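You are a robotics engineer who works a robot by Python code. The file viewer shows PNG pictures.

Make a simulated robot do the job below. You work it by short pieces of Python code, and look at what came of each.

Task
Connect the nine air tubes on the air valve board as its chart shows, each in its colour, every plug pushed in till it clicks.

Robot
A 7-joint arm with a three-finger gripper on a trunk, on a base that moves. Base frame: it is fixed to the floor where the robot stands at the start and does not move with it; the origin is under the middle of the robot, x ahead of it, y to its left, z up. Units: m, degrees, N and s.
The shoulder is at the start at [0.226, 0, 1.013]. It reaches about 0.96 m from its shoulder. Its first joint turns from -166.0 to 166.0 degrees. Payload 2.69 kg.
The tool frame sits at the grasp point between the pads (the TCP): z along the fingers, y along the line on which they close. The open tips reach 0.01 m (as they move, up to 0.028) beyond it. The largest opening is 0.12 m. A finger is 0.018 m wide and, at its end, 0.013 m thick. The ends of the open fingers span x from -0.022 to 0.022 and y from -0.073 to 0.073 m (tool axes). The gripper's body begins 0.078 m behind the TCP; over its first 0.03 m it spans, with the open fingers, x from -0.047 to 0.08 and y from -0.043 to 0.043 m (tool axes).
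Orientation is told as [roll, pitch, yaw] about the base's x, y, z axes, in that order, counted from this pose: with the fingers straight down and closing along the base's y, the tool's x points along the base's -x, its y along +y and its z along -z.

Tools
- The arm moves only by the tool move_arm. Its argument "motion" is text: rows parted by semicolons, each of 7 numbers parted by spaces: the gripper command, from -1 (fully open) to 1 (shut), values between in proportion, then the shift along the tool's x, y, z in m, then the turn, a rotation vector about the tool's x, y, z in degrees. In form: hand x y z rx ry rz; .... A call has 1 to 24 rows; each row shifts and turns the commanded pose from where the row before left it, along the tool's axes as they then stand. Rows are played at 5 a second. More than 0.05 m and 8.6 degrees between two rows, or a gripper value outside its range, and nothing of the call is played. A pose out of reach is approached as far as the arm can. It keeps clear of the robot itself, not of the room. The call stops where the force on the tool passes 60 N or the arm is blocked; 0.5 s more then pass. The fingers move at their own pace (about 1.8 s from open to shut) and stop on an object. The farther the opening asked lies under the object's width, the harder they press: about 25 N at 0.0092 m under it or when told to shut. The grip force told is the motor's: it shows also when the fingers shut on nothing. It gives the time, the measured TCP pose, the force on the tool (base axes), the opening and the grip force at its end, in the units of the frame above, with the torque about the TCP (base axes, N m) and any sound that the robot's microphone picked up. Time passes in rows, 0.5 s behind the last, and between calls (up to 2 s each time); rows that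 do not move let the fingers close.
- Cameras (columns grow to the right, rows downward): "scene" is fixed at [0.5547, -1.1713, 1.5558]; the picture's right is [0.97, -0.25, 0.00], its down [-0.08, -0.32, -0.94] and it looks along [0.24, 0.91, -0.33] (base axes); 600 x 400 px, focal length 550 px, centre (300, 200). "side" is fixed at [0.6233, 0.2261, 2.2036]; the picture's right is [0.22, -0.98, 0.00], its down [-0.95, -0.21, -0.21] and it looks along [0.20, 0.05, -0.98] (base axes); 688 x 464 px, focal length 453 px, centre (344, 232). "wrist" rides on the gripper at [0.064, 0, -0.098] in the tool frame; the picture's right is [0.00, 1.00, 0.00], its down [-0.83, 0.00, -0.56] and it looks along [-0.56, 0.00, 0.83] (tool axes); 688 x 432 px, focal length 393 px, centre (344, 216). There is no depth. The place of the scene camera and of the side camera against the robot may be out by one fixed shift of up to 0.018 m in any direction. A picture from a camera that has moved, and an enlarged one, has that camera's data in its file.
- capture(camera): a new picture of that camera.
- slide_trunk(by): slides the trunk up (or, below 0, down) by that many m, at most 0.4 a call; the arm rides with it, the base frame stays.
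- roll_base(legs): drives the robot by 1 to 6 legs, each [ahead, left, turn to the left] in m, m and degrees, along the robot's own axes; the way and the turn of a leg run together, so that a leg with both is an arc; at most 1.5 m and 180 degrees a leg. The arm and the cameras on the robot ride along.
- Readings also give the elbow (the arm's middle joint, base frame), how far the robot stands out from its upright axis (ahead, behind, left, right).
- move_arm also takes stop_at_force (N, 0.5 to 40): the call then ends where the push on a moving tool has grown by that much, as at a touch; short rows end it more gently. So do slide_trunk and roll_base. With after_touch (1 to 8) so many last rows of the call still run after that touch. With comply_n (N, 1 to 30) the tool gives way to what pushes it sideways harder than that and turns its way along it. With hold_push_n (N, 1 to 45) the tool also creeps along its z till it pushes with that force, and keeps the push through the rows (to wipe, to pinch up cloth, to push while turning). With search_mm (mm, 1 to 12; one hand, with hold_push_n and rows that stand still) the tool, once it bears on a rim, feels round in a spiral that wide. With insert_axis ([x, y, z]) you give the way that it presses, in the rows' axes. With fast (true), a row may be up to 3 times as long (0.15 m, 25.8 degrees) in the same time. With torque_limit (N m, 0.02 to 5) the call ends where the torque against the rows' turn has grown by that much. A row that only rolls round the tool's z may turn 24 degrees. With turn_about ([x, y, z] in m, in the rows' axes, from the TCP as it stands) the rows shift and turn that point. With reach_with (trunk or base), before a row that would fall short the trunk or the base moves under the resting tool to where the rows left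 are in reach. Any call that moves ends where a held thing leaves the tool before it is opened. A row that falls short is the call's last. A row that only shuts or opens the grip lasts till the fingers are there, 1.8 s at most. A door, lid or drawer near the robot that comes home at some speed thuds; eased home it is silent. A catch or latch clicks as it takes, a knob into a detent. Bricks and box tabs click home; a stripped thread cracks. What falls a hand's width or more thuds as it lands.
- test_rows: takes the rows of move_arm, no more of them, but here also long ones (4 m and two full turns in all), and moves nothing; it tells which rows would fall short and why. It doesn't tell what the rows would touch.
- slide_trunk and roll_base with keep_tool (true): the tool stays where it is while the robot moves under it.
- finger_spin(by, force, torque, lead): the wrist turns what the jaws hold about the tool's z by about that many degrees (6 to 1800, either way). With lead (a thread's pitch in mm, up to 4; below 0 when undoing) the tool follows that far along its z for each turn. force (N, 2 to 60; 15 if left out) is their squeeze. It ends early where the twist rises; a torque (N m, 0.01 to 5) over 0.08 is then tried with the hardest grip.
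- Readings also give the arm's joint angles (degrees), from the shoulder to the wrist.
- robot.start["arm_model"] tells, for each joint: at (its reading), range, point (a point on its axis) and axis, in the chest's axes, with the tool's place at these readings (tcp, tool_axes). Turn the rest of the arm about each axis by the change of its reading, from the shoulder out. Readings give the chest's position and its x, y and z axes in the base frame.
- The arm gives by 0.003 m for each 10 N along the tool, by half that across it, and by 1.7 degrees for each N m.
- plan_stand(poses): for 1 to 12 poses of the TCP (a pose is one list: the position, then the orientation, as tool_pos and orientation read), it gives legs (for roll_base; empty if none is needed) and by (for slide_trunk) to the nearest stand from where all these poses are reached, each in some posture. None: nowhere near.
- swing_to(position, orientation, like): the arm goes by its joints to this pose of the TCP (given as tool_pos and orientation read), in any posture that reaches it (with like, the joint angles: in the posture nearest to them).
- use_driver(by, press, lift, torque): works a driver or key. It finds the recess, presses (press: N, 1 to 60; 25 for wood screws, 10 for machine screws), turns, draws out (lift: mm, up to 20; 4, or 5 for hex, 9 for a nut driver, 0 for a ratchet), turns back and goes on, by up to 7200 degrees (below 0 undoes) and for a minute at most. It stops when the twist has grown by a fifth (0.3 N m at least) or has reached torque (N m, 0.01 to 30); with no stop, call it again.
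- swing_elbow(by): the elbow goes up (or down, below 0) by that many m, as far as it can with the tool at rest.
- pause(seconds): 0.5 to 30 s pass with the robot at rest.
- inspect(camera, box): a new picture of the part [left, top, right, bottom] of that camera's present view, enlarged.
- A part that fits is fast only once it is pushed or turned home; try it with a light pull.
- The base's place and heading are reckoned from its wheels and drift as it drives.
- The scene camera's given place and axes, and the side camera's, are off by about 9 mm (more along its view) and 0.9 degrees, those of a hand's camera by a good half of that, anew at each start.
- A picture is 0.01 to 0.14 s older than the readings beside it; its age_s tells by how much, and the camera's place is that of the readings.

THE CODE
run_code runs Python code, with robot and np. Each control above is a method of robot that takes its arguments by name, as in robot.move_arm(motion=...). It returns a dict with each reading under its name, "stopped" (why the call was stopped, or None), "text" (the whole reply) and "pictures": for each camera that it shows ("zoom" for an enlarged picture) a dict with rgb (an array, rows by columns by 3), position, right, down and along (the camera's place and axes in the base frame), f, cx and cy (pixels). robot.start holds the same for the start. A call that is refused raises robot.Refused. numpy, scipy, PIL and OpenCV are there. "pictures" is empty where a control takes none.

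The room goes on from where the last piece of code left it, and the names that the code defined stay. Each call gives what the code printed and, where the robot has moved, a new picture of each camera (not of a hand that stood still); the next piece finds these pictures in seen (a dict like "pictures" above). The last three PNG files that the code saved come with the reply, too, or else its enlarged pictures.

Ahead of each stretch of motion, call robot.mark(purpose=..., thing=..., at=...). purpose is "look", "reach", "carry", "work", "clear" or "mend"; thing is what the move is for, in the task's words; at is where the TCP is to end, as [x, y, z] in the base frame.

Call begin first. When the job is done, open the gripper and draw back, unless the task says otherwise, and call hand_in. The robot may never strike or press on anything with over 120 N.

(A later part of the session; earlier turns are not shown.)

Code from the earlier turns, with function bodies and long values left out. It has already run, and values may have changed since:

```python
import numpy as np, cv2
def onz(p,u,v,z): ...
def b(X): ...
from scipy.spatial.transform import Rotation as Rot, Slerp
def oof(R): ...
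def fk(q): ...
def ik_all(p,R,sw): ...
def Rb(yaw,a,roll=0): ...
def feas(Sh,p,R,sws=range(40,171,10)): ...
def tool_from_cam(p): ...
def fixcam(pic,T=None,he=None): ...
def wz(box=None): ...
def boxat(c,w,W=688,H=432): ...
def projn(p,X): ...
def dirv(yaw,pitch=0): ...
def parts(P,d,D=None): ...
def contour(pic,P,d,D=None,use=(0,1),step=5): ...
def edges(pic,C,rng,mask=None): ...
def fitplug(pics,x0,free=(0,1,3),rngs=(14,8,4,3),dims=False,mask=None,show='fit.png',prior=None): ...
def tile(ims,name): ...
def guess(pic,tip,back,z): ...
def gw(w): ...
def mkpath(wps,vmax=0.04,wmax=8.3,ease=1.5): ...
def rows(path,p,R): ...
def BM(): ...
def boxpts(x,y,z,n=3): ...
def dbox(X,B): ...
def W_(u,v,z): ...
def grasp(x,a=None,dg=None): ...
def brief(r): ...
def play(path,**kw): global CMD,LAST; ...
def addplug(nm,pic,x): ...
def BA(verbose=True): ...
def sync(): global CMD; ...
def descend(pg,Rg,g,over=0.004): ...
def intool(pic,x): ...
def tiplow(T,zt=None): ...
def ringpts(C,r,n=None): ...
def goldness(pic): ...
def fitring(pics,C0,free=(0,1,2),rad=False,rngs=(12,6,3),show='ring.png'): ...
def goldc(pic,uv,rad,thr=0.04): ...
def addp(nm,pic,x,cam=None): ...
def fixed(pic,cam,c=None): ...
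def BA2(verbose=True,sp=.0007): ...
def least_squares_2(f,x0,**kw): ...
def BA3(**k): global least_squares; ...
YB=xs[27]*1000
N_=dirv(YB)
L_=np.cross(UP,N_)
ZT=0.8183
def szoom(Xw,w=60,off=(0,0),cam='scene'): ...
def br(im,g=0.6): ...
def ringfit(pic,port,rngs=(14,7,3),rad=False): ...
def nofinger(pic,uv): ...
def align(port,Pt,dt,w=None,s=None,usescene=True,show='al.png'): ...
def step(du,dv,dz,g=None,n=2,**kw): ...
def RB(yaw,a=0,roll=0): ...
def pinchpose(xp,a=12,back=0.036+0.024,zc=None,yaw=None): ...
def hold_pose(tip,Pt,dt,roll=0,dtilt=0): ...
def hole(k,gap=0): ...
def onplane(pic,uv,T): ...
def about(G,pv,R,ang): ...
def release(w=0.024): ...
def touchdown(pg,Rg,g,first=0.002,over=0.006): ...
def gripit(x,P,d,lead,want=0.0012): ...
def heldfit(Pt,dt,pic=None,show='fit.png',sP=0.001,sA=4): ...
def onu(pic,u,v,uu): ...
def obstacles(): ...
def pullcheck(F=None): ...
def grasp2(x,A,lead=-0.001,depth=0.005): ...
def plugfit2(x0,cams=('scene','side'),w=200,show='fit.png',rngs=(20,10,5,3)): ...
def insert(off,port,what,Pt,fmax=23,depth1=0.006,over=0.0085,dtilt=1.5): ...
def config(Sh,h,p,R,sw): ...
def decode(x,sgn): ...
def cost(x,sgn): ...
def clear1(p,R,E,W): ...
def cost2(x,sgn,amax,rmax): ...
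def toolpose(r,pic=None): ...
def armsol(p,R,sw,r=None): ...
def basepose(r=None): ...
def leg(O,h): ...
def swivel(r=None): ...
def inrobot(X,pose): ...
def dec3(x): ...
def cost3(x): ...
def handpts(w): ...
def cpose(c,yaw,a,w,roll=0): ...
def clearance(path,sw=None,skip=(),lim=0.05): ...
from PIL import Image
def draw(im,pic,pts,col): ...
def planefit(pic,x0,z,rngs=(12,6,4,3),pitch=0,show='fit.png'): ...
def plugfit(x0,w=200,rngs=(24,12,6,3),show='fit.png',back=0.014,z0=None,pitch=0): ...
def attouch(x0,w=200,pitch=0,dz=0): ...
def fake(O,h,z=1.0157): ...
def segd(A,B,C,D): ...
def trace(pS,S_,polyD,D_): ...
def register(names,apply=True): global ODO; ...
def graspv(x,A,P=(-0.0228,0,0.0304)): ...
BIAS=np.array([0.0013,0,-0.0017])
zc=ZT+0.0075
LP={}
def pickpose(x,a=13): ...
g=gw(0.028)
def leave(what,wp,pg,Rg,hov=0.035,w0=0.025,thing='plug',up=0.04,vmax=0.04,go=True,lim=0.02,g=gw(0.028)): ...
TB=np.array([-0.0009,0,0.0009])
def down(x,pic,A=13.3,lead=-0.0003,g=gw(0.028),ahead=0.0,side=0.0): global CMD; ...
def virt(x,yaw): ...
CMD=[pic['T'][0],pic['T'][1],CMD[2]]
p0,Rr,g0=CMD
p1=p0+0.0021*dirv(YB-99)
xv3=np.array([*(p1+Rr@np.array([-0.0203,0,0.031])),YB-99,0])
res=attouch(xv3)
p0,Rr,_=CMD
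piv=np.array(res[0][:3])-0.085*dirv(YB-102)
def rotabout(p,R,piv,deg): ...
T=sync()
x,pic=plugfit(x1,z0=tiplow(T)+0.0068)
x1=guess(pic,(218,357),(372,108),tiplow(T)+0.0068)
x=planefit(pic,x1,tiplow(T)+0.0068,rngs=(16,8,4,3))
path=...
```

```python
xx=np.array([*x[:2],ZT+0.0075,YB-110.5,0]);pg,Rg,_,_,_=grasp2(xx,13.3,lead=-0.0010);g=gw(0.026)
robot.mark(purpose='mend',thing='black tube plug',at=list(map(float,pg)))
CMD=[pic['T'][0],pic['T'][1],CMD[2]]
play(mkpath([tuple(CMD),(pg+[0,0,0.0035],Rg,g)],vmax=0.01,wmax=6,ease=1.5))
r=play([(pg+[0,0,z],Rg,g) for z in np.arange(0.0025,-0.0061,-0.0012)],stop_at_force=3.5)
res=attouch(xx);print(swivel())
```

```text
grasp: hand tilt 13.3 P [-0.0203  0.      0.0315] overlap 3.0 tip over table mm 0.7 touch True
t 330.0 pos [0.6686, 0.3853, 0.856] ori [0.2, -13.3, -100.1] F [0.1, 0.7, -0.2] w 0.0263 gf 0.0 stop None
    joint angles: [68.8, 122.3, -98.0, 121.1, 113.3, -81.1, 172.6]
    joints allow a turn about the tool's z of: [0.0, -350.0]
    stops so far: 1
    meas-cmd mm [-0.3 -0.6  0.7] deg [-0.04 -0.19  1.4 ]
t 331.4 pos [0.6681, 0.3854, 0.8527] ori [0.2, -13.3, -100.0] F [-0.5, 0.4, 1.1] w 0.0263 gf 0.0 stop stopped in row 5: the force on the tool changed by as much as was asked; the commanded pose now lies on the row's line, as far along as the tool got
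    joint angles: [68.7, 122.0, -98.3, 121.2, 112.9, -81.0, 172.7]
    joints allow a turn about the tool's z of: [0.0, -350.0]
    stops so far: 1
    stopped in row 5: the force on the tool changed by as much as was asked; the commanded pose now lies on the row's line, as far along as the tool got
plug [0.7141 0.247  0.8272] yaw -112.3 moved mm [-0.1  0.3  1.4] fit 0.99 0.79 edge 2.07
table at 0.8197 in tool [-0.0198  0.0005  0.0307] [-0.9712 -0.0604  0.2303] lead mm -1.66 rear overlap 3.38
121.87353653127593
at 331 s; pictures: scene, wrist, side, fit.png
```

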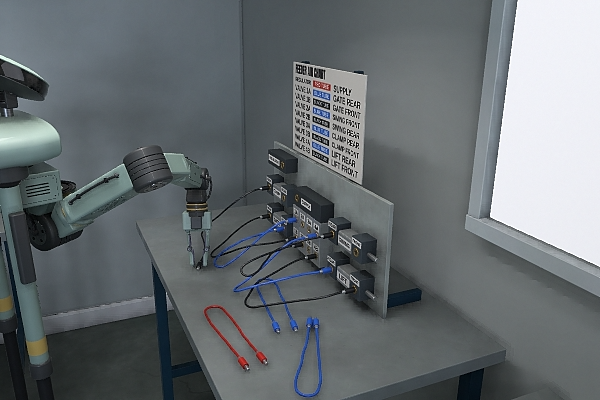

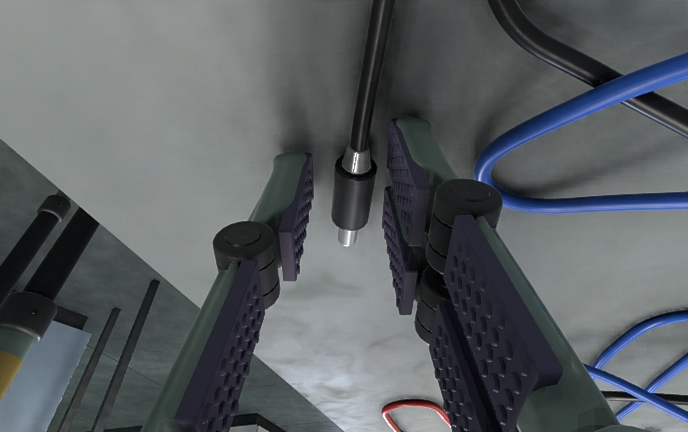

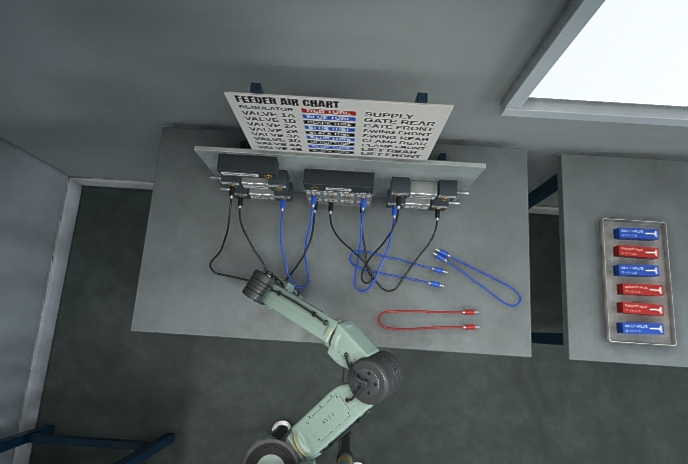

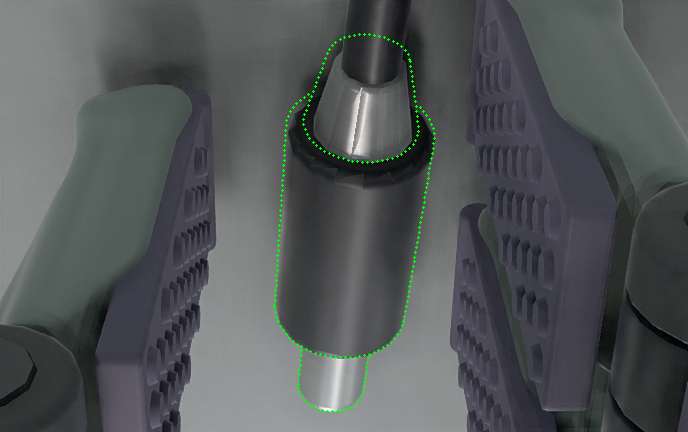

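```python
Pt,dt=gripit(*res,want=-0.0013);Pt=Pt+TB
Pv,dv,_=heldfit(Pt,dt)
if Pv[0]>-0.0238 and abs(dv[1])<0.03:
    pH,RH=hold_pose(hole('3B',0.007),Pt,dt,roll=-4)
    robot.mark(purpose='carry',thing='black tube plug',at=list(map(float,pH)))
    p0,Rr,_=CMD
    path=mkpath([tuple(CMD),(p0+[0,0,0.03]-0.01*L_,RB(-103,13.3),1),(W_(0.78,0.19,0.955),RB(-65,13.3),1),(W_(0.88,0.14,0.97),RB(-20,13.3,-2),1),(pH-0.022*N_+[0,0,0.02],RH,1)],vmax=0.018,wmax=6,ease=2)
    clearance(path+[(pH+0.021*N_,RH,1)],lim=0.03);play(path);print(swivel())
    Pv,dv,_=heldfit(Pt,dt,show='fit2.png')
    sq=szoom(W_(0.88,0.25,0.9),170);Image.fromarray(br(sq['rgb'])).save('b.png')
```

```text
t 332.1 pos [0.6678, 0.3845, 0.8526] ori [0.2, -13.3, -100.0] F [-0.1, -0.2, -1.2] w 0.0141 gf 25.1 stop None
    mean force: [0.28, 0.03, 0.21]
    joint angles: [68.9, 122.0, -98.2, 121.3, 112.8, -80.9, 172.7]
    joints allow a turn about the tool's z of: [0.0, -350.0]
    stops so far: 1
    meas-cmd mm [ 0.5 -1.3  0.2] deg [ 0.04 -0.04 -0.2 ]
held: P [-0.0203 -0.0001  0.0322] d [-0.9686 -0.0056  0.2485] tilt 14.4 rear [0.0068 0.0001 0.0253] fit 0.48 0.86
clear {'fing': (0.0, 'valve', 24), 'link': (0.012, 'valve', 24), 'body': (0.019, 'valve', 24), 'box': (0.001, 'valve', 24), 'neck': (0.023, 'valve', 24)}
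q min [  62.  117. -111.   71.  113.  -85.   22.] max [ 84. 128. -87. 121. 115. -70. 172.]
t 337.3 pos [0.9189, 0.2796, 0.925] ori [-4.3, -13.6, 9.9] F [0.7, -1.2, 0.6] w 0.0143 gf 24.7 stop None
    joint angles: [70.8, 100.8, -82.2, 82.2, 89.4, -89.3, 29.9]
    joints allow a turn about the tool's z of: [140.0, -200.0]
    stops so far: 1
    meas-cmd mm [ 0.  -1.3  0.5] deg [-0.13 -0.32 -0.14]
91.33680760086106
held: P [-0.0214 -0.0003  0.0336] d [-0.9764 -0.0118  0.2159] tilt 12.5 rear [0.0059 0.0001 0.0276] fit 0.45 0.99
at 337 s; pictures: scene, wrist, side, fit.png, fit2.png, b.png
```

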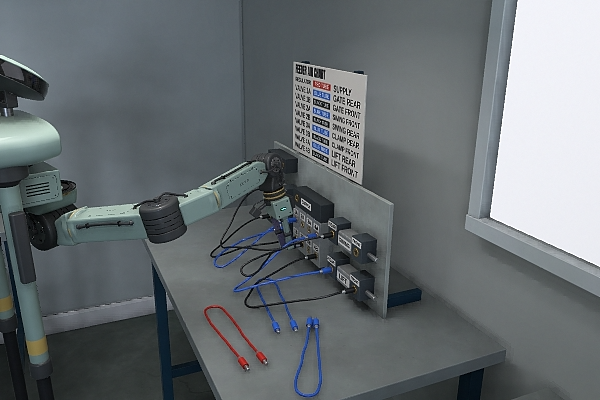

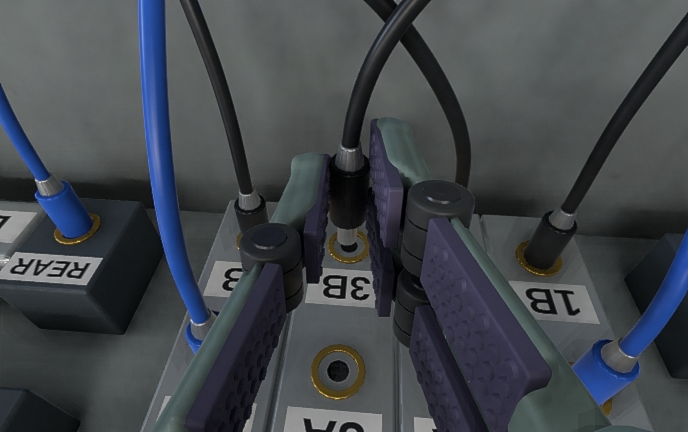

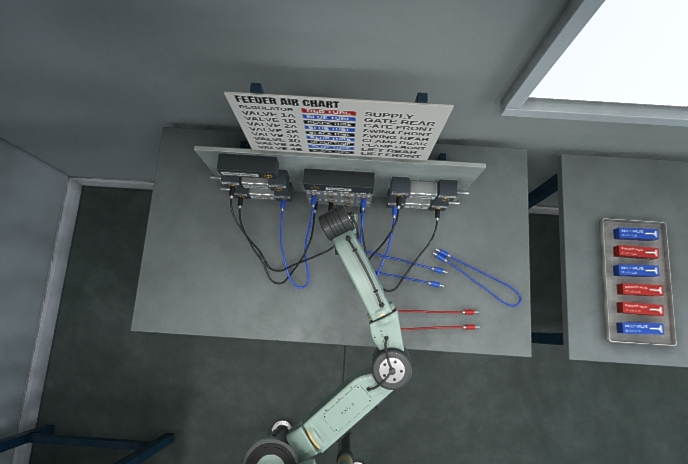

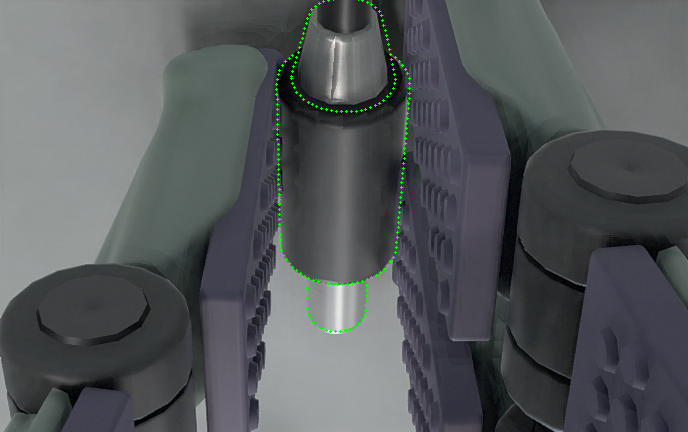

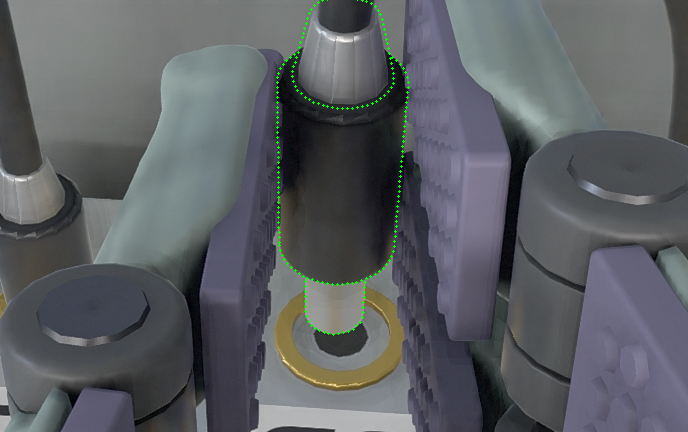

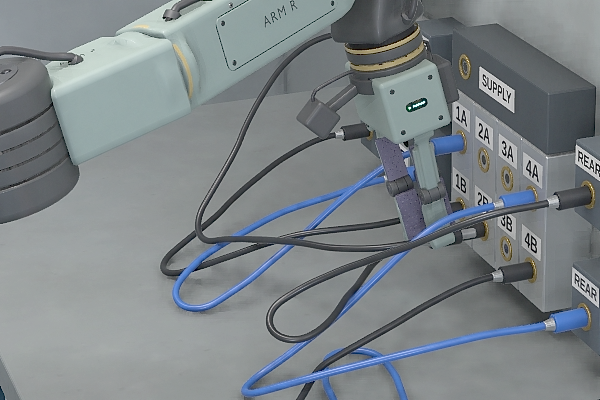

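```python
Pt=Pv+BIAS;Pt[1]=0;dt=np.array([-0.9744,0,0.225])
pH,RH=hold_pose(hole('3B',0.007),Pt,dt,roll=-4)
play(mkpath([tuple(CMD),(pH-0.008*N_+[0,0,0.004],RH,1),(pH,RH,1)],vmax=0.012,ease=1.5))
off,x,Pn,dn=align('3B',Pt,dt)
off2,*_=align('3B',Pt,dt,usescene=False,show='al2.png')
```

```text
t 338.5 pos [0.9421, 0.283, 0.9047] ori [-4.0, -13.0, 9.8] F [0.4, 1.0, 0.6] w 0.0143 gf 25.2 stop None
    joint angles: [67.3, 98.9, -83.7, 76.5, 87.7, -88.4, 27.5]
    joints allow a turn about the tool's z of: [140.0, -200.0]
    stops so far: 1
    meas-cmd mm [ 0.9 -1.5 -0.4] deg [ 0.11 -0.01 -0.15]
 ring off mm [-0.45  0.97] 70 0.54
 ring off mm [ 0.99 -0.51] 95 0.49
tip - hole mm (in,left,up) [-8.29 -0.89  0.01] yaw -0.2 pitch -0.1 fit 0.49 0.86 | held [-0.0188 -0.0004  0.03  ] [-0.9738 -0.0032  0.2275]
 ring off mm [-0.43  0.94] 72 0.52
tip - hole mm (in,left,up) [-4.61 -1.15 -2.87] yaw -0.6 pitch 0.8 fit 0.47 0.99 | held [-0.0216 -0.0002  0.0339] [-0.977  -0.0112  0.2128]
at 339 s; pictures: scene, wrist, side, al.png, al2.png
```

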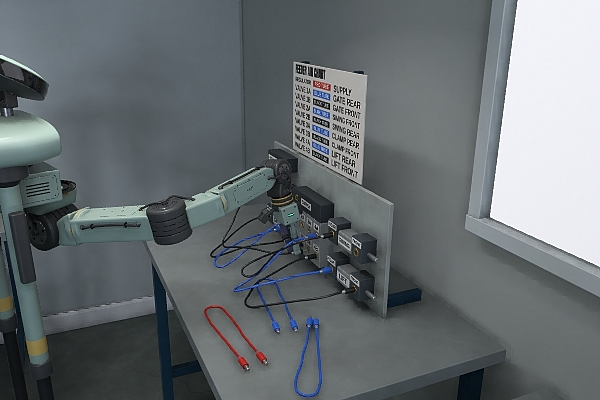

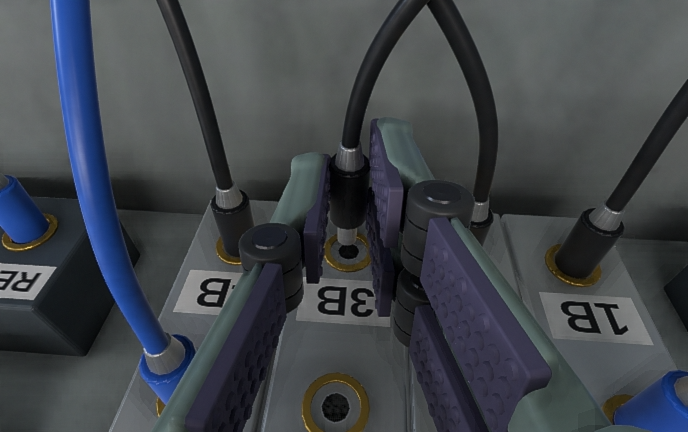

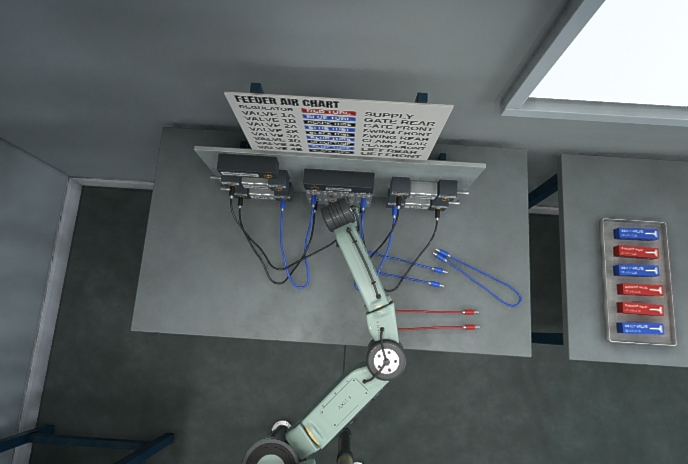

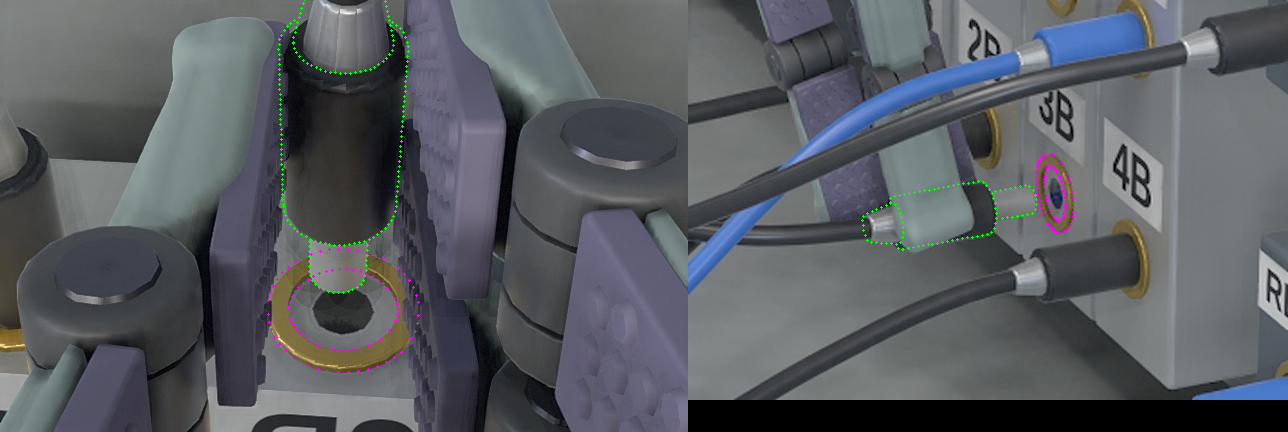

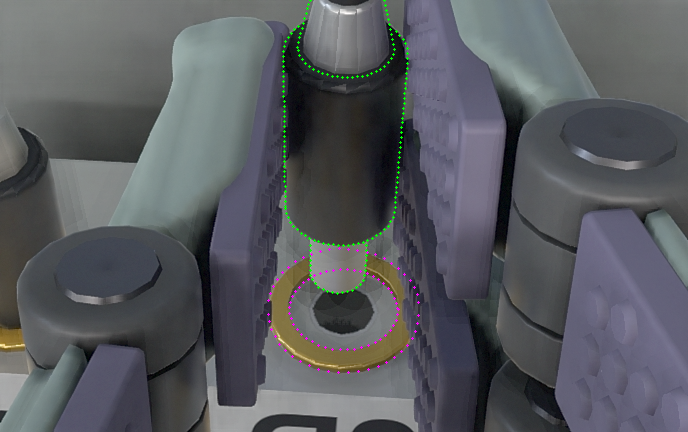

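```python
r,ok=insert(off,'3B','black tube into VALVE 3B',Pn-0.01*dn,dtilt=2.6)
print(ok)
if ok:
    r=pullcheck();print('pull',np.array(r['contact_force'])@N_)
s=szoom(hole('3B',0.02),55);w=wz(boxat((349,215),200));tile([br(w['rgb']),br(s['rgb'])],'a.png')
```

```text
t 340.6 pos [0.9537, 0.2853, 0.9061] ori [-4.0, -12.6, 9.6] F [-4.4, -0.6, -1.1] w 0.0143 gf 25.0 stop None
    joint angles: [65.0, 98.8, -83.8, 72.5, 87.5, -88.9, 25.8]
    joints allow a turn about the tool's z of: [150.0, -190.0]
    stops so far: 1
    meas-cmd mm [-2.1 -1.3  1.5] deg [-0.07  0.41 -0.32]
t 342.3 pos [0.9618, 0.2873, 0.905] ori [-4.2, -14.2, 10.3] F [-23.6, -4.9, -0.7] w 0.014 gf 25.0 stop None
    joint angles: [64.5, 99.1, -84.7, 71.6, 87.3, -86.8, 25.0]
    joints allow a turn about the tool's z of: [150.0, -190.0]
    heard: snap
    stops so far: 1
    meas-cmd mm [-9.2 -1.7  1.1] deg [-0.4   1.36  0.16]
went [0.018  0.0045 0.0004] gap was 0.00829306126373401 torque [-0.13, 0.58, 0.03]
True
t 343.4 pos [0.96, 0.2873, 0.9053] ori [-4.3, -15.8, 10.3] F [5.2, -0.9, -1.1] w 0.014 gf 24.7 stop None
    mean force: [4.49, -0.92, -0.67]
    joint angles: [66.0, 98.9, -84.3, 74.5, 86.3, -85.5, 26.6]
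    joints allow a turn about the tool's z of: [140.0, -190.0]
    stops so far: 1
    meas-cmd mm [0.7 0.2 1.4] deg [-0.21 -0.23  0.13]
pull 4.993746280921391
at 343 s; pictures: scene, wrist, side, a.png
```

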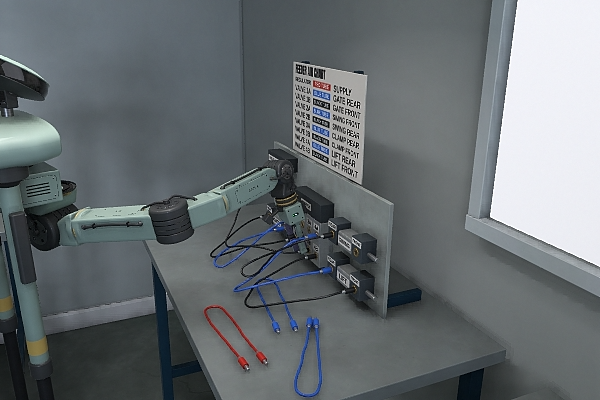

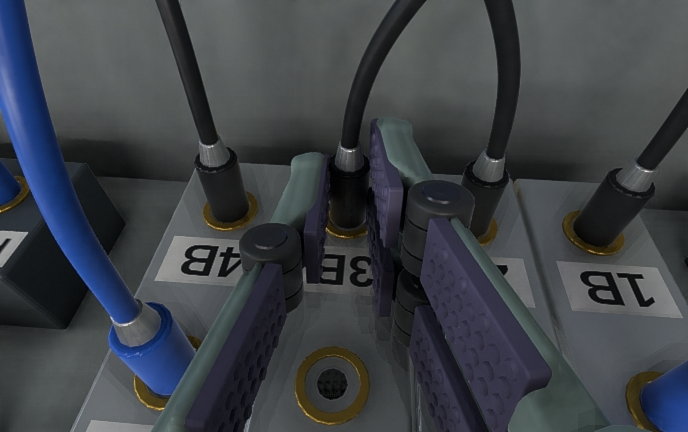

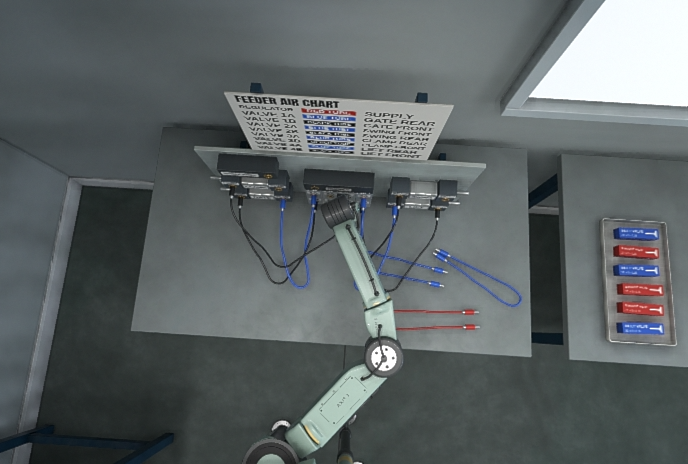

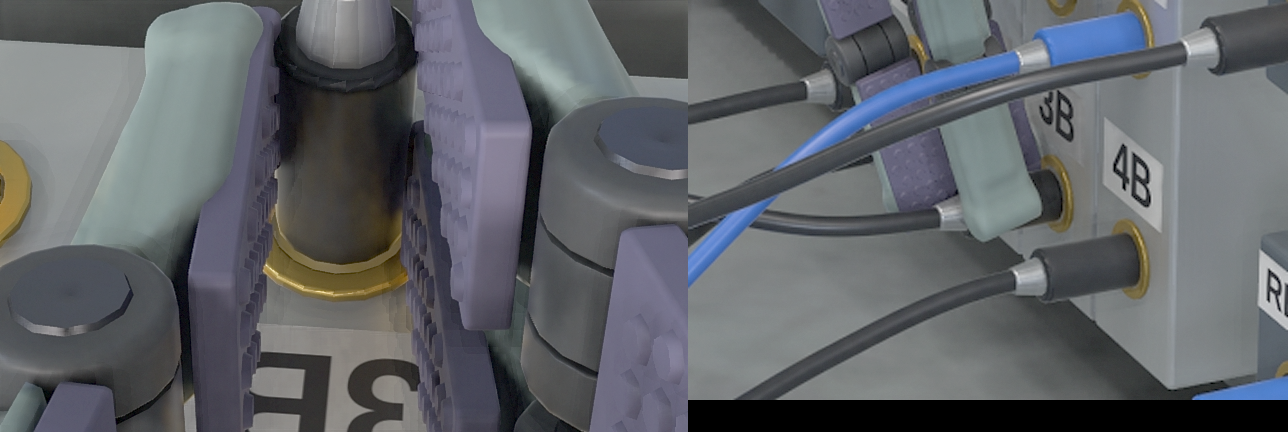

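```python
s0=szoom(hole('3B',0.02),40)
p0,Rr=CMD[:2]
r=play([(p0-0.0017*N_,Rr,1)]*4);print('pull',np.array(r['contact_force'])@N_)
s1=szoom(hole('3B',0.02),40);tile([br(s0['rgb']),br(s1['rgb'])],'a.png')
```

```text
t 344.3 pos [0.9598, 0.2874, 0.9052] ori [-4.2, -16.2, 10.1] F [12.2, 0.1, -2.7] w 0.014 gf 24.5 stop None
    mean force: [11.75, 0.3, -1.8]
    joint angles: [66.3, 98.8, -84.2, 75.0, 86.0, -85.2, 26.9]
    joints allow a turn about the tool's z of: [140.0, -190.0]
    stops so far: 1
    meas-cmd mm [2.2 0.5 1.3] deg [-0.05 -0.61 -0.05]
pull 12.063905774655368
at 344 s; pictures: scene, wrist, side, a.png
```

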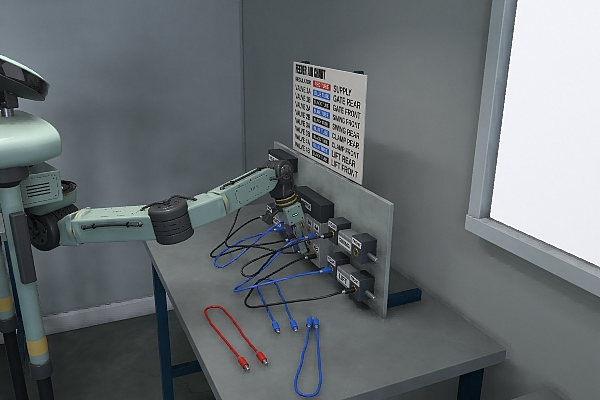

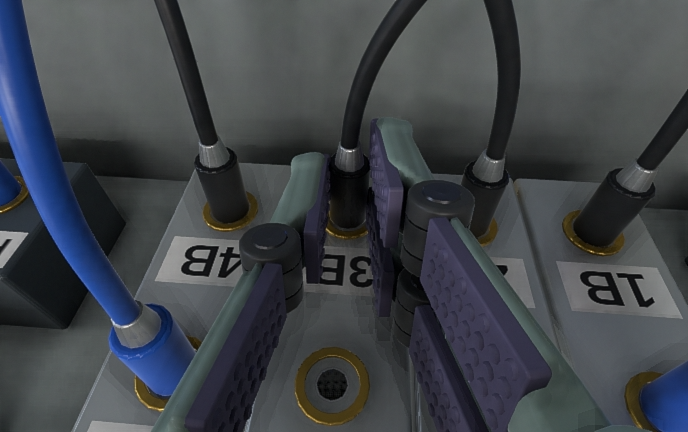

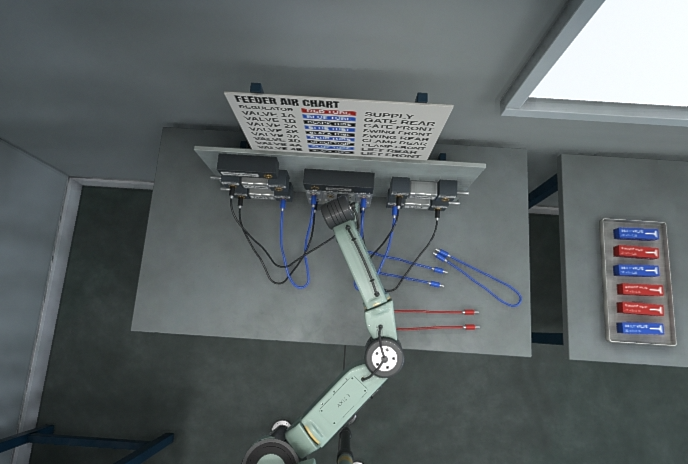

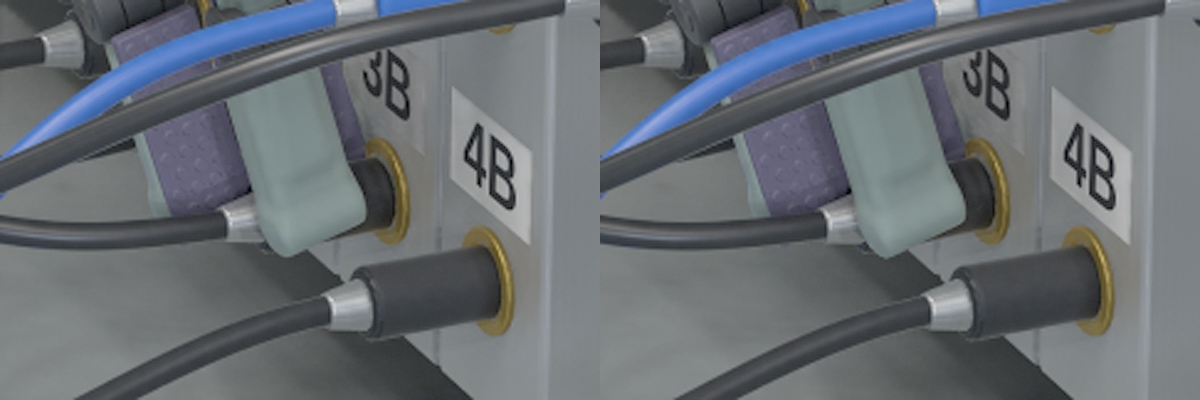

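```python
dR=szoom(W_(0.85,-0.23,ZT),115,cam='side');sR=szoom(W_(0.85,-0.21,ZT),110);dA_=szoom(W_(0.83,-0.15,ZT),220,cam='side')
Image.fromarray(br(dR['rgb'])).save('a.png');Image.fromarray(br(sR['rgb'])).save('b.png');Image.fromarray(br(dA_['rgb'])).save('c.png')
```

```text
at 344 s; pictures: a.png, b.png, c.png
```

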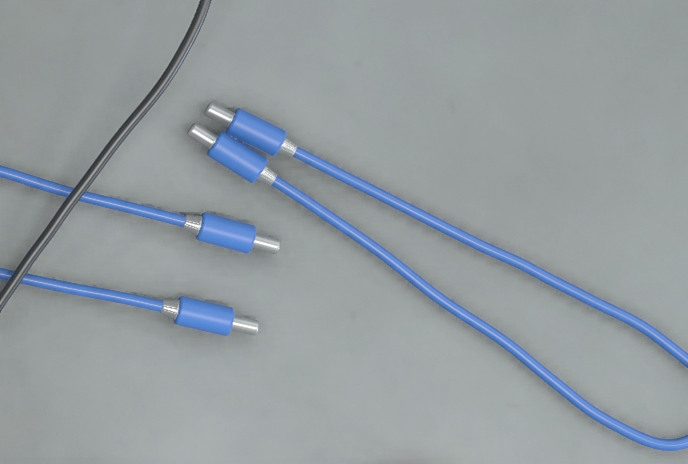

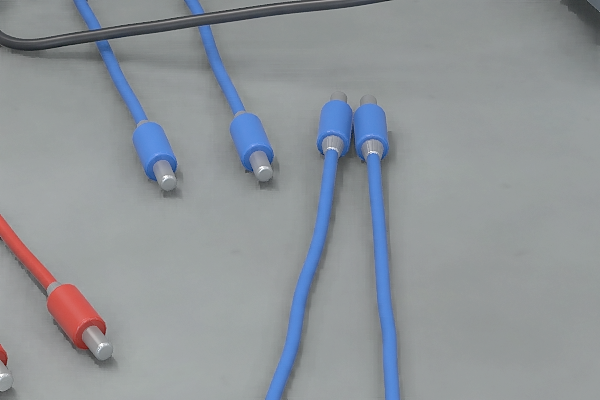

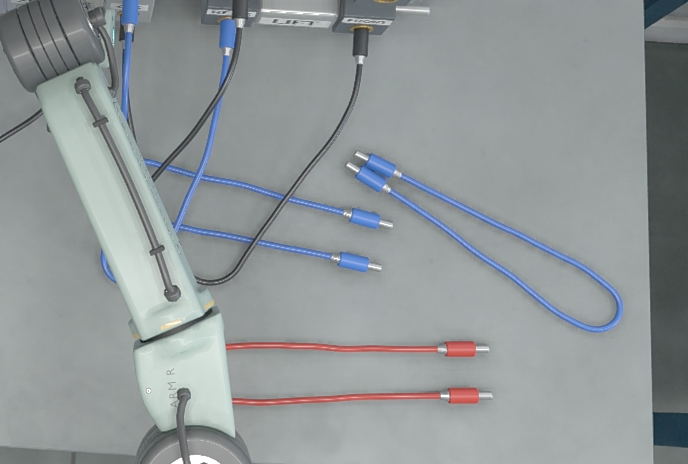

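```python
for nm,pc,tp,bk in (('bRr',dR,(208,108),(283,144)),('bRl',dR,(191,129),(264,172)),('bYu',dR,(280,246),(201,226)),('bYl',dR,(258,328),(178,311))):
    xq,e,g_=fitplug([pc],guess(pc,tp,bk,zc),free=(0,1,3),rngs=(6,4,3),show=None);LP[nm]=xq[:5];print(nm,b(xq[:3]),round(xq[3]-YB,1),round(e,2),round(g_,2))
sync();p0,Rr=CMD[:2];u=-Rr[:,2];g=gw(0.02)
robot.mark(purpose='clear',thing='black tube plug in VALVE 3B',at=list(map(float,W_(0.93,0.127,1.06))))
release(0.023)
path=mkpath([tuple(CMD),(p0+0.02*u-0.002*N_,Rr,gw(0.023)),(p0+0.06*u-0.008*N_,Rr,gw(0.023)),(W_(0.92,0.115,1.05),RB(35,8),gw(0.023))],vmax=0.04,ease=2)
clearance(path,lim=0.02);play(path)
pg,Rg,_,_,_=grasp2(LP['bRr'],5.5,lead=-0.0005)
robot.mark(purpose='reach',thing='blue tube plug',at=list(map(float,pg)))
lg=leg((0.195,0.185),-4);print(lg)
r=robot.roll_base(legs=[lg]);LAST=r;brief(r);sync();print(basepose(),b(CMD[0]),oof(CMD[1]),swivel())
th,m,t=register(['swingF'])
```

```text
bRr [ 0.9038 -0.1675  0.8258] 69.1 0.53 0.8
bRl [ 0.8914 -0.1585  0.8258] 62.6 0.55 0.89
bYu [ 0.8427 -0.1797  0.8258] -101.4 0.35 0.76
bYl [ 0.7996 -0.1692  0.8258] -99.6 0.4 0.78
t 345.8 pos [0.9597, 0.2873, 0.9054] ori [-4.3, -16.1, 10.0] F [-1.4, -0.7, 0.9] w 0.0231 gf 0.0 stop None
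    mean force: [-0.86, -0.94, 0.47]
    joint angles: [66.2, 98.8, -84.2, 74.8, 86.0, -85.3, 26.9]
    joints allow a turn about the tool's z of: [140.0, -190.0]
    stops so far: 1
    meas-cmd mm [-0.5 -0.2  1.1] deg [-0.1   0.09 -0.25]
clear {'fing': (0.003, 'valve', 0), 'link': (0.018, 'valve', 0), 'box': (0.01, 'valve', 0)}
q min [  67.   99.  -84.   68.   87. -102.  -14.] max [ 70. 111. -76.  78. 107. -86.  28.]
t 347.8 pos [0.8867, 0.2611, 1.0514] ori [0.2, -7.8, 43.8] F [0.0, -0.1, 0.0] w 0.0231 gf 0.1 stop None
    joint angles: [69.2, 106.9, -70.8, 68.0, 101.5, -106.0, -12.3]
    joints allow a turn about the tool's z of: [190.0, -160.0]
    stops so far: 1
    meas-cmd mm [-0.9 -0.6  1.4] deg [ 0.    0.28 -0.22]
grasp: hand tilt 5.5 P [-0.0218  0.      0.0257] overlap 2.1 tip over table mm 0.5 touch True
[0.07330235905756978, -0.005111929331171748, -22.088003486975808]
t 349.6 pos [0.9253, -0.0237, 1.0507] ori [0.5, -7.6, 21.9] F [-0.7, -0.5, -0.6] w 0.0231 gf 0.1 stop None
    joint angles: [68.9, 106.9, -70.9, 67.4, 101.6, -106.3, -12.4]
    stops so far: 1
(array([0.1954, 0.185 ]), np.float64(-3.6833795041538107)) [ 0.9113 -0.1726  1.0501] [ 0.5396 -7.6192 21.9925] 83.73977677612244
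swingF on face [ 0.  -0.9  1.8] on z [ 2.3 -0.4  0. ] 88 0.89
code131:14: RuntimeWarning: Mean of empty slice.
  tile(ims,'reg.png');M=np.array(M);Tt=np.array(Tt);m,t=M.mean(0),Tt.mean(0);A=(M-m)[:,:2];B=(Tt-t)[:,:2]
numpy/_core/_methods.py:144: RuntimeWarning: invalid value encountered in scalar divide
  ret = ret.dtype.type(ret / rcount)
Traceback (most recent call last):
  File "code184", line 13, in <module>
    th,m,t=register(['swingF'])
           ~~~~~~~~^^^^^^^^^^^^
  File "code131", line 14, in register
    tile(ims,'reg.png');M=np.array(M);Tt=np.array(Tt);m,t=M.mean(0),Tt.mean(0);A=(M-m)[:,:2];B=(Tt-t)[:,:2]
                                                                                 ~~~~~^^^^^^
IndexError: too many indices for array: array is 1-dimensional, but 2 were indexed
at 350 s; pictures: scene, wrist, side, reg.png
```

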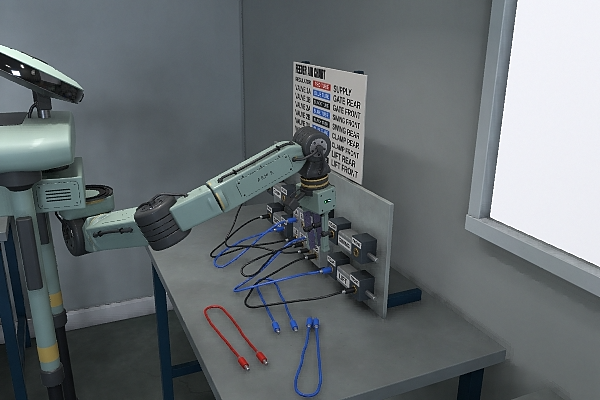

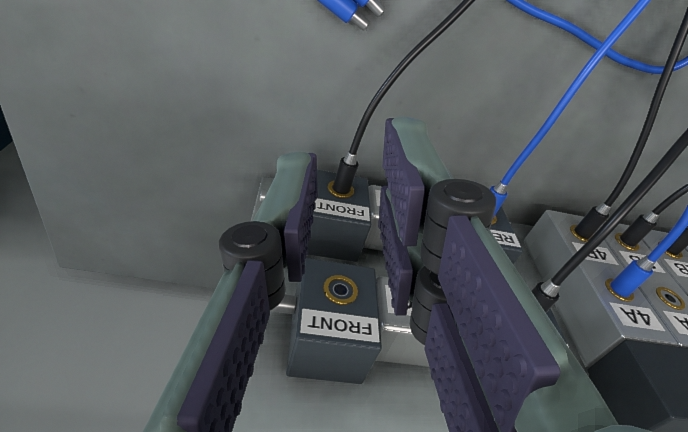

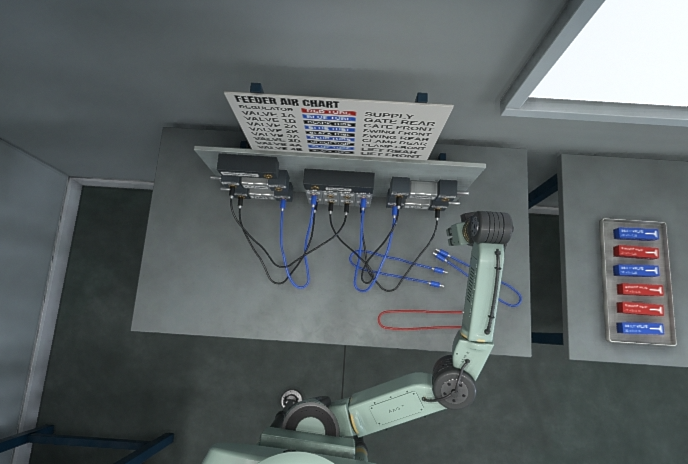

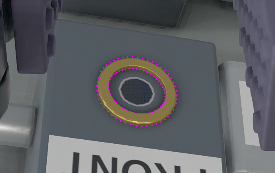

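```python
xq=LP['bRr'].copy();xq[3]=YB+67.5;dH=dirv(xq[3]);nH=dirv(xq[3]+90)
for nm,pts in (('right leg',[(296,152),(340,176),(400,204),(450,229),(500,252)]),('left leg',[(276,182),(320,211),(375,249),(420,283),(470,318)])):
    print(nm,[(round(float((onz(dR,*p_,ZT+0.005)-xq[:3])@dH),4),round(float((onz(dR,*p_,ZT+0.005)-xq[:3])@nH),4)) for p_ in pts])
pg,Rg,_,_,_=grasp2(xq,5.5,lead=-0.0005);g=gw(0.018)
hov=pg-0.045*dH-0.003*nH+[0,0,0.035]
path=mkpath([tuple(CMD),(hov+[0,0,0.05],Rg,g),(hov,Rg,g)],vmax=0.035,ease=2);clearance(path,lim=0.04)
play(path)
x,pic=plugfit(xq,w=240,back=0.03)
Image.fromarray(br(wz(boxat((360,170),330))['rgb'])).save('a.png')
```

```text
right leg [(-0.0371, -0.0009), (-0.0626, 0.0006), (-0.0963, 0.0004), (-0.1246, 0.001), (-0.1523, 0.0006)]
left leg [(-0.034, 0.0182), (-0.0605, 0.022), (-0.0938, 0.0277), (-0.1215, 0.0336), (-0.1515, 0.0389)]
grasp: hand tilt 5.5 P [-0.0218  0.      0.0257] overlap 2.1 tip over table mm 0.5 touch True
clear {}
q min [  69.   94.  -80.   65.   96. -106.  -74.] max [  75.  107.  -71.   71.  102. -100.  -15.]
t 352.1 pos [0.9029, -0.0879, 0.8846] ori [0.1, -5.6, 76.4] F [0.1, -0.3, -0.1] w 0.0186 gf 0.0 stop None
    joint angles: [74.7, 94.3, -79.9, 70.6, 96.0, -99.5, -73.8]
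    joints allow a turn about the tool's z of: [250.0, -90.0]
    stops so far: 1
    meas-cmd mm [ 0.1 -0.1  0.3] deg [ 0.12  0.07 -0.14]
plug [ 0.9077 -0.1683  0.8268] yaw 66.8 moved mm [ 3.9 -0.1  1. ] fit 0.25 0.97 edge 2.48
at 352 s; pictures: scene, wrist, side, fit.png, a.png
```

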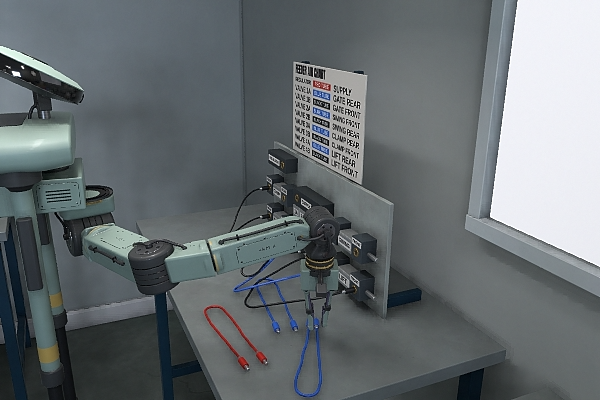

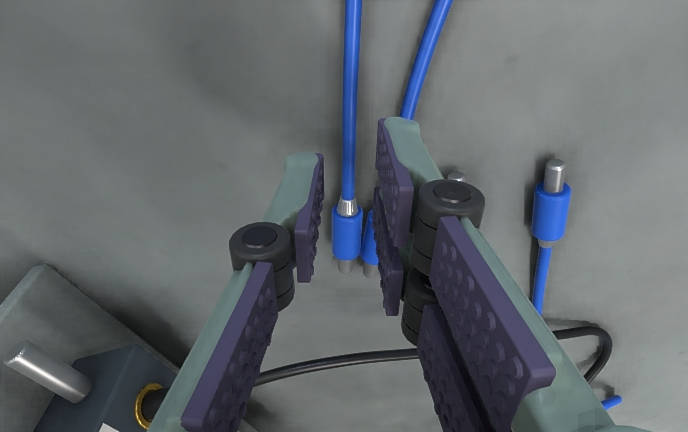

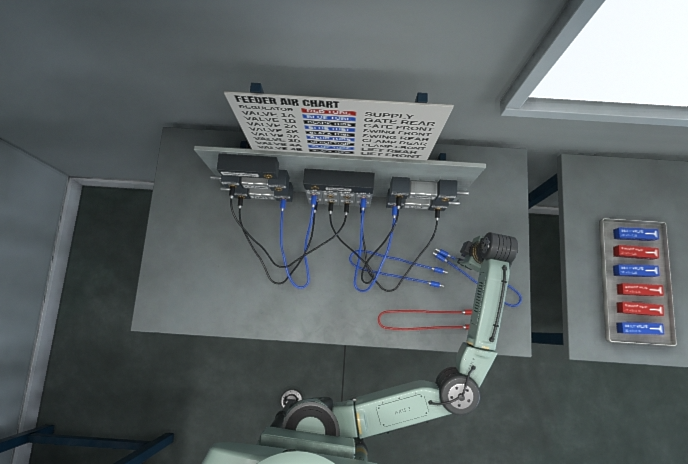

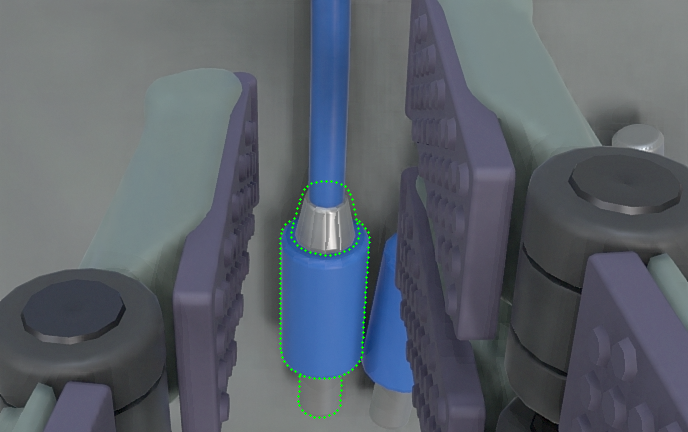

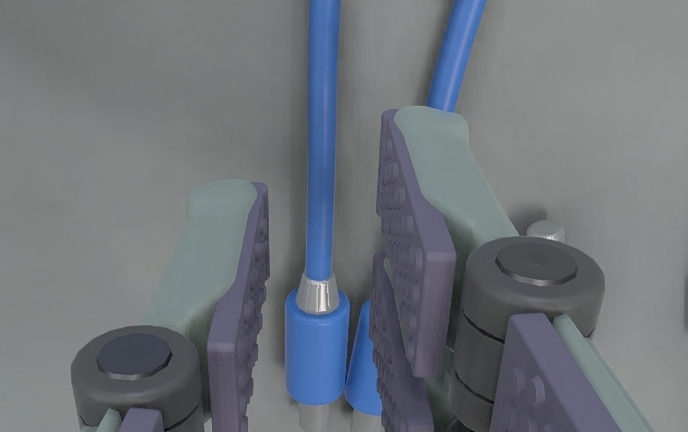

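```python
xx=x.copy();xx[2]=ZT+0.0075;pg,Rg,_,_,_=grasp2(xx,5.5,lead=-0.0005);dH=dirv(xx[3]);nH=dirv(xx[3]+90)
CMD=[pic['T'][0],pic['T'][1],CMD[2]]
def at(a,n,z,w): return (pg+a*dH+n*nH+[0,0,z],Rg,gw(w))
play([at(-0.051,-0.005,0.026,0.018),at(-0.052,-0.0053,0.016,0.018),at(-0.052,-0.0053,0.010,0.018)])
r=play([at(-0.052,-0.0053,z,0.018) for z in (0.007,0.005,0.003,0.002)],stop_at_force=3.5)
if not r['stopped']:
    play([at(-0.051,-0.002,0.002,0.024),at(-0.049,0.004,0.002,0.029),at(-0.044,0.007,0.002,0.029),at(-0.034,0.006,0.002,0.029),at(-0.023,0.003,0.002,0.029),at(-0.013,0.001,0.002,0.029),at(-0.005,0,0.002,0.029),at(-0.001,0,0.002,0.029)])
    x,pic=plugfit(xx);print(intool(pic,x))
```

```text
grasp: hand tilt 5.5 P [-0.0218  0.      0.0257] overlap 2.1 tip over table mm 0.5 touch True
t 353.0 pos [0.9055, -0.0968, 0.8596] ori [0.0, -5.3, 75.7] F [-0.2, 0.5, -1.6] w 0.0186 gf 0.2 stop None
    joint angles: [74.7, 92.1, -80.7, 69.9, 94.1, -98.0, -74.3]
    joints allow a turn about the tool's z of: [250.0, -90.0]
    stops so far: 1
    meas-cmd mm [-1.  -1.7  0.3] deg [-0.19  0.05 -0.17]
t 354.1 pos [0.9061, -0.0956, 0.8516] ori [0.0, -5.3, 75.7] F [-0.5, -1.0, -0.4] w 0.0186 gf 0.0 stop None
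    joint angles: [74.9, 92.4, -82.3, 70.2, 94.9, -96.6, -74.2]
    joints allow a turn about the tool's z of: [250.0, -90.0]
    stops so far: 1
    meas-cmd mm [-0.4 -0.5  0.3] deg [-0.19  0.05 -0.17]
t 356.0 pos [0.9132, -0.0433, 0.8529] ori [-0.1, -5.3, 75.7] F [-0.2, -0.3, 0.5] w 0.0292 gf 0.0 stop None
    joint angles: [73.6, 91.6, -81.2, 76.7, 94.5, -96.8, -66.5]
    joints allow a turn about the tool's z of: [240.0, -100.0]
    stops so far: 1
    meas-cmd mm [-0.6  1.1  1.6] deg [-0.22 -0.05 -0.18]
plug [ 0.9097 -0.1654  0.8268] yaw 67.5 moved mm [1.6 3.1 1. ] fit 0.5 0.92 edge 1.69
(array([-0.0258, -0.002 ,  0.0279]), array([-0.9955,  0.0125,  0.0936]))
at 356 s; pictures: scene, wrist, side, fit.png
```

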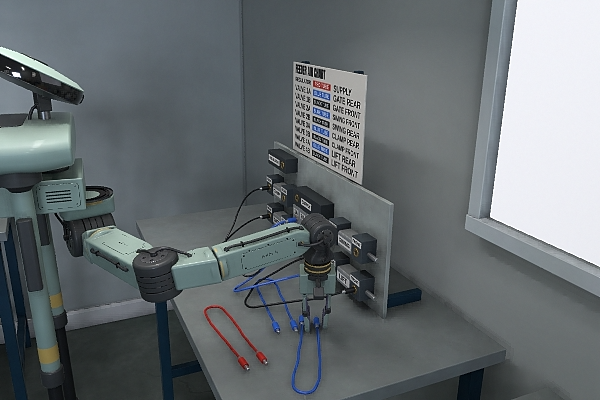

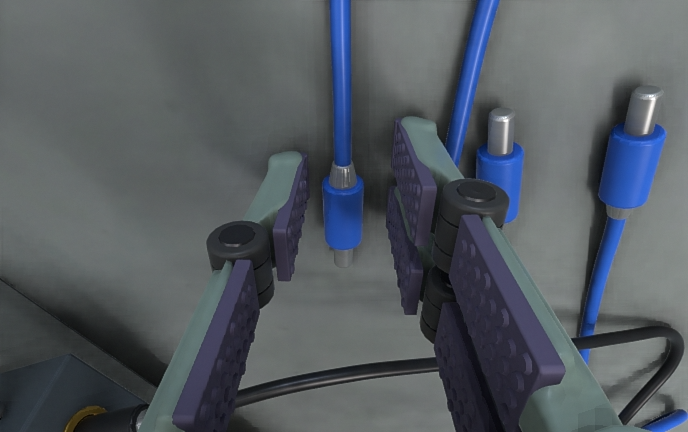

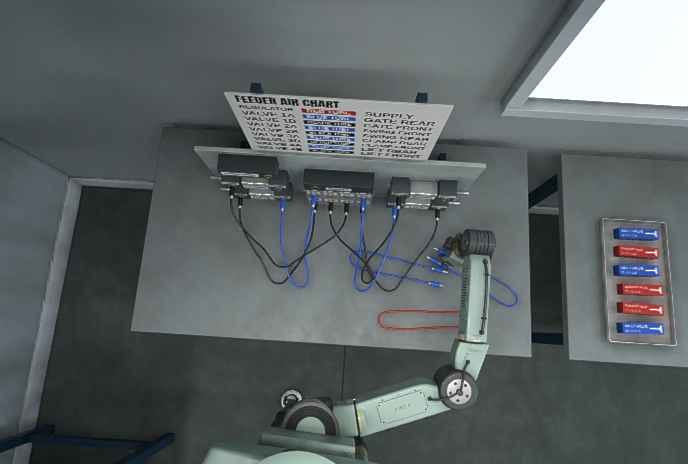

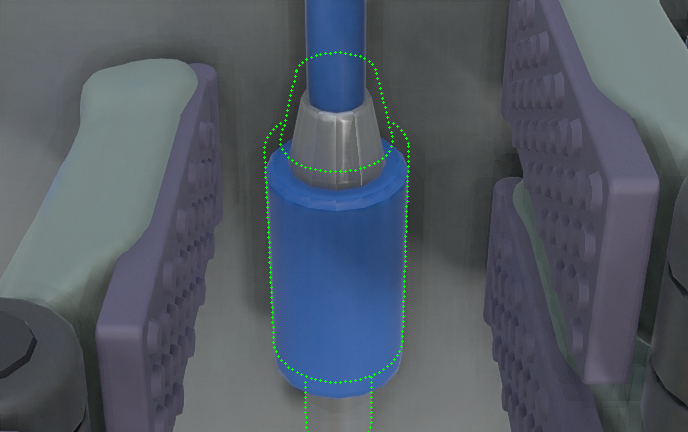

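```python
x1=x.copy();x1[:3]+=0.0028*dirv(x1[3]);x,pic=plugfit(x1,rngs=(12,6,3),show='fit0.png');print(intool(pic,x))
xx=x.copy();xx[2]=ZT+0.0075;pg,Rg,_,_,_=grasp2(xx,5.5,lead=-0.0008);g=gw(0.029)
CMD=[pic['T'][0],pic['T'][1],CMD[2]]
play([((CMD[0]+pg)/2+[0,0,0.001],Rg,g),(pg+[0,0,0.0025],Rg,g)])
r=play([(pg+[0,0,z],Rg,g) for z in np.arange(0.002,-0.0061,-0.0012)],stop_at_force=3.5)
res=attouch(x)
```

```text
plug [ 0.9106 -0.1632  0.8268] yaw 67.5 moved mm [-0.1 -0.3  0. ] fit 0.48 0.91 edge 2.47
(array([-0.0283, -0.0019,  0.0282]), array([-0.9955,  0.0127,  0.0936]))
grasp: hand tilt 5.5 P [-0.0215  0.      0.0257] overlap 2.4 tip over table mm 0.5 touch True
t 357.0 pos [0.9157, -0.0396, 0.8503] ori [0.0, -5.3, 76.5] F [-0.2, -0.1, 0.6] w 0.0298 gf 0.1 stop None
    joint angles: [73.0, 91.4, -81.9, 76.6, 94.5, -96.1, -66.9]
    joints allow a turn about the tool's z of: [240.0, -100.0]
    stops so far: 1
    meas-cmd mm [-0.8 -1.9 -1.5] deg [-0.19  0.05 -0.06]
t 358.4 pos [0.9155, -0.0395, 0.8503] ori [-0.1, -5.3, 76.5] F [0.7, -0.2, 1.2] w 0.0291 gf 0.1 stop stopped in row 5: the force on the tool changed by as much as was asked; the commanded pose now lies on the row's line, as far along as the tool got
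    joint angles: [73.0, 91.4, -81.8, 76.7, 94.5, -96.1, -66.8]
    joints allow a turn about the tool's z of: [240.0, -100.0]
    stops so far: 1
    stopped in row 5: the force on the tool changed by as much as was asked; the commanded pose now lies on the row's line, as far along as the tool got
plug [ 0.9105 -0.1646  0.8274] yaw 67.5 moved mm [ 0.1 -1.5  0.6] fit 0.48 0.93 edge 2.31
table at 0.8199 in tool [-0.0215 -0.0002  0.0251] [-0.9956 -0.002   0.0933] lead mm -0.82 rear overlap 2.38
at 358 s; pictures: scene, wrist, side, fit0.png, fit.png
```

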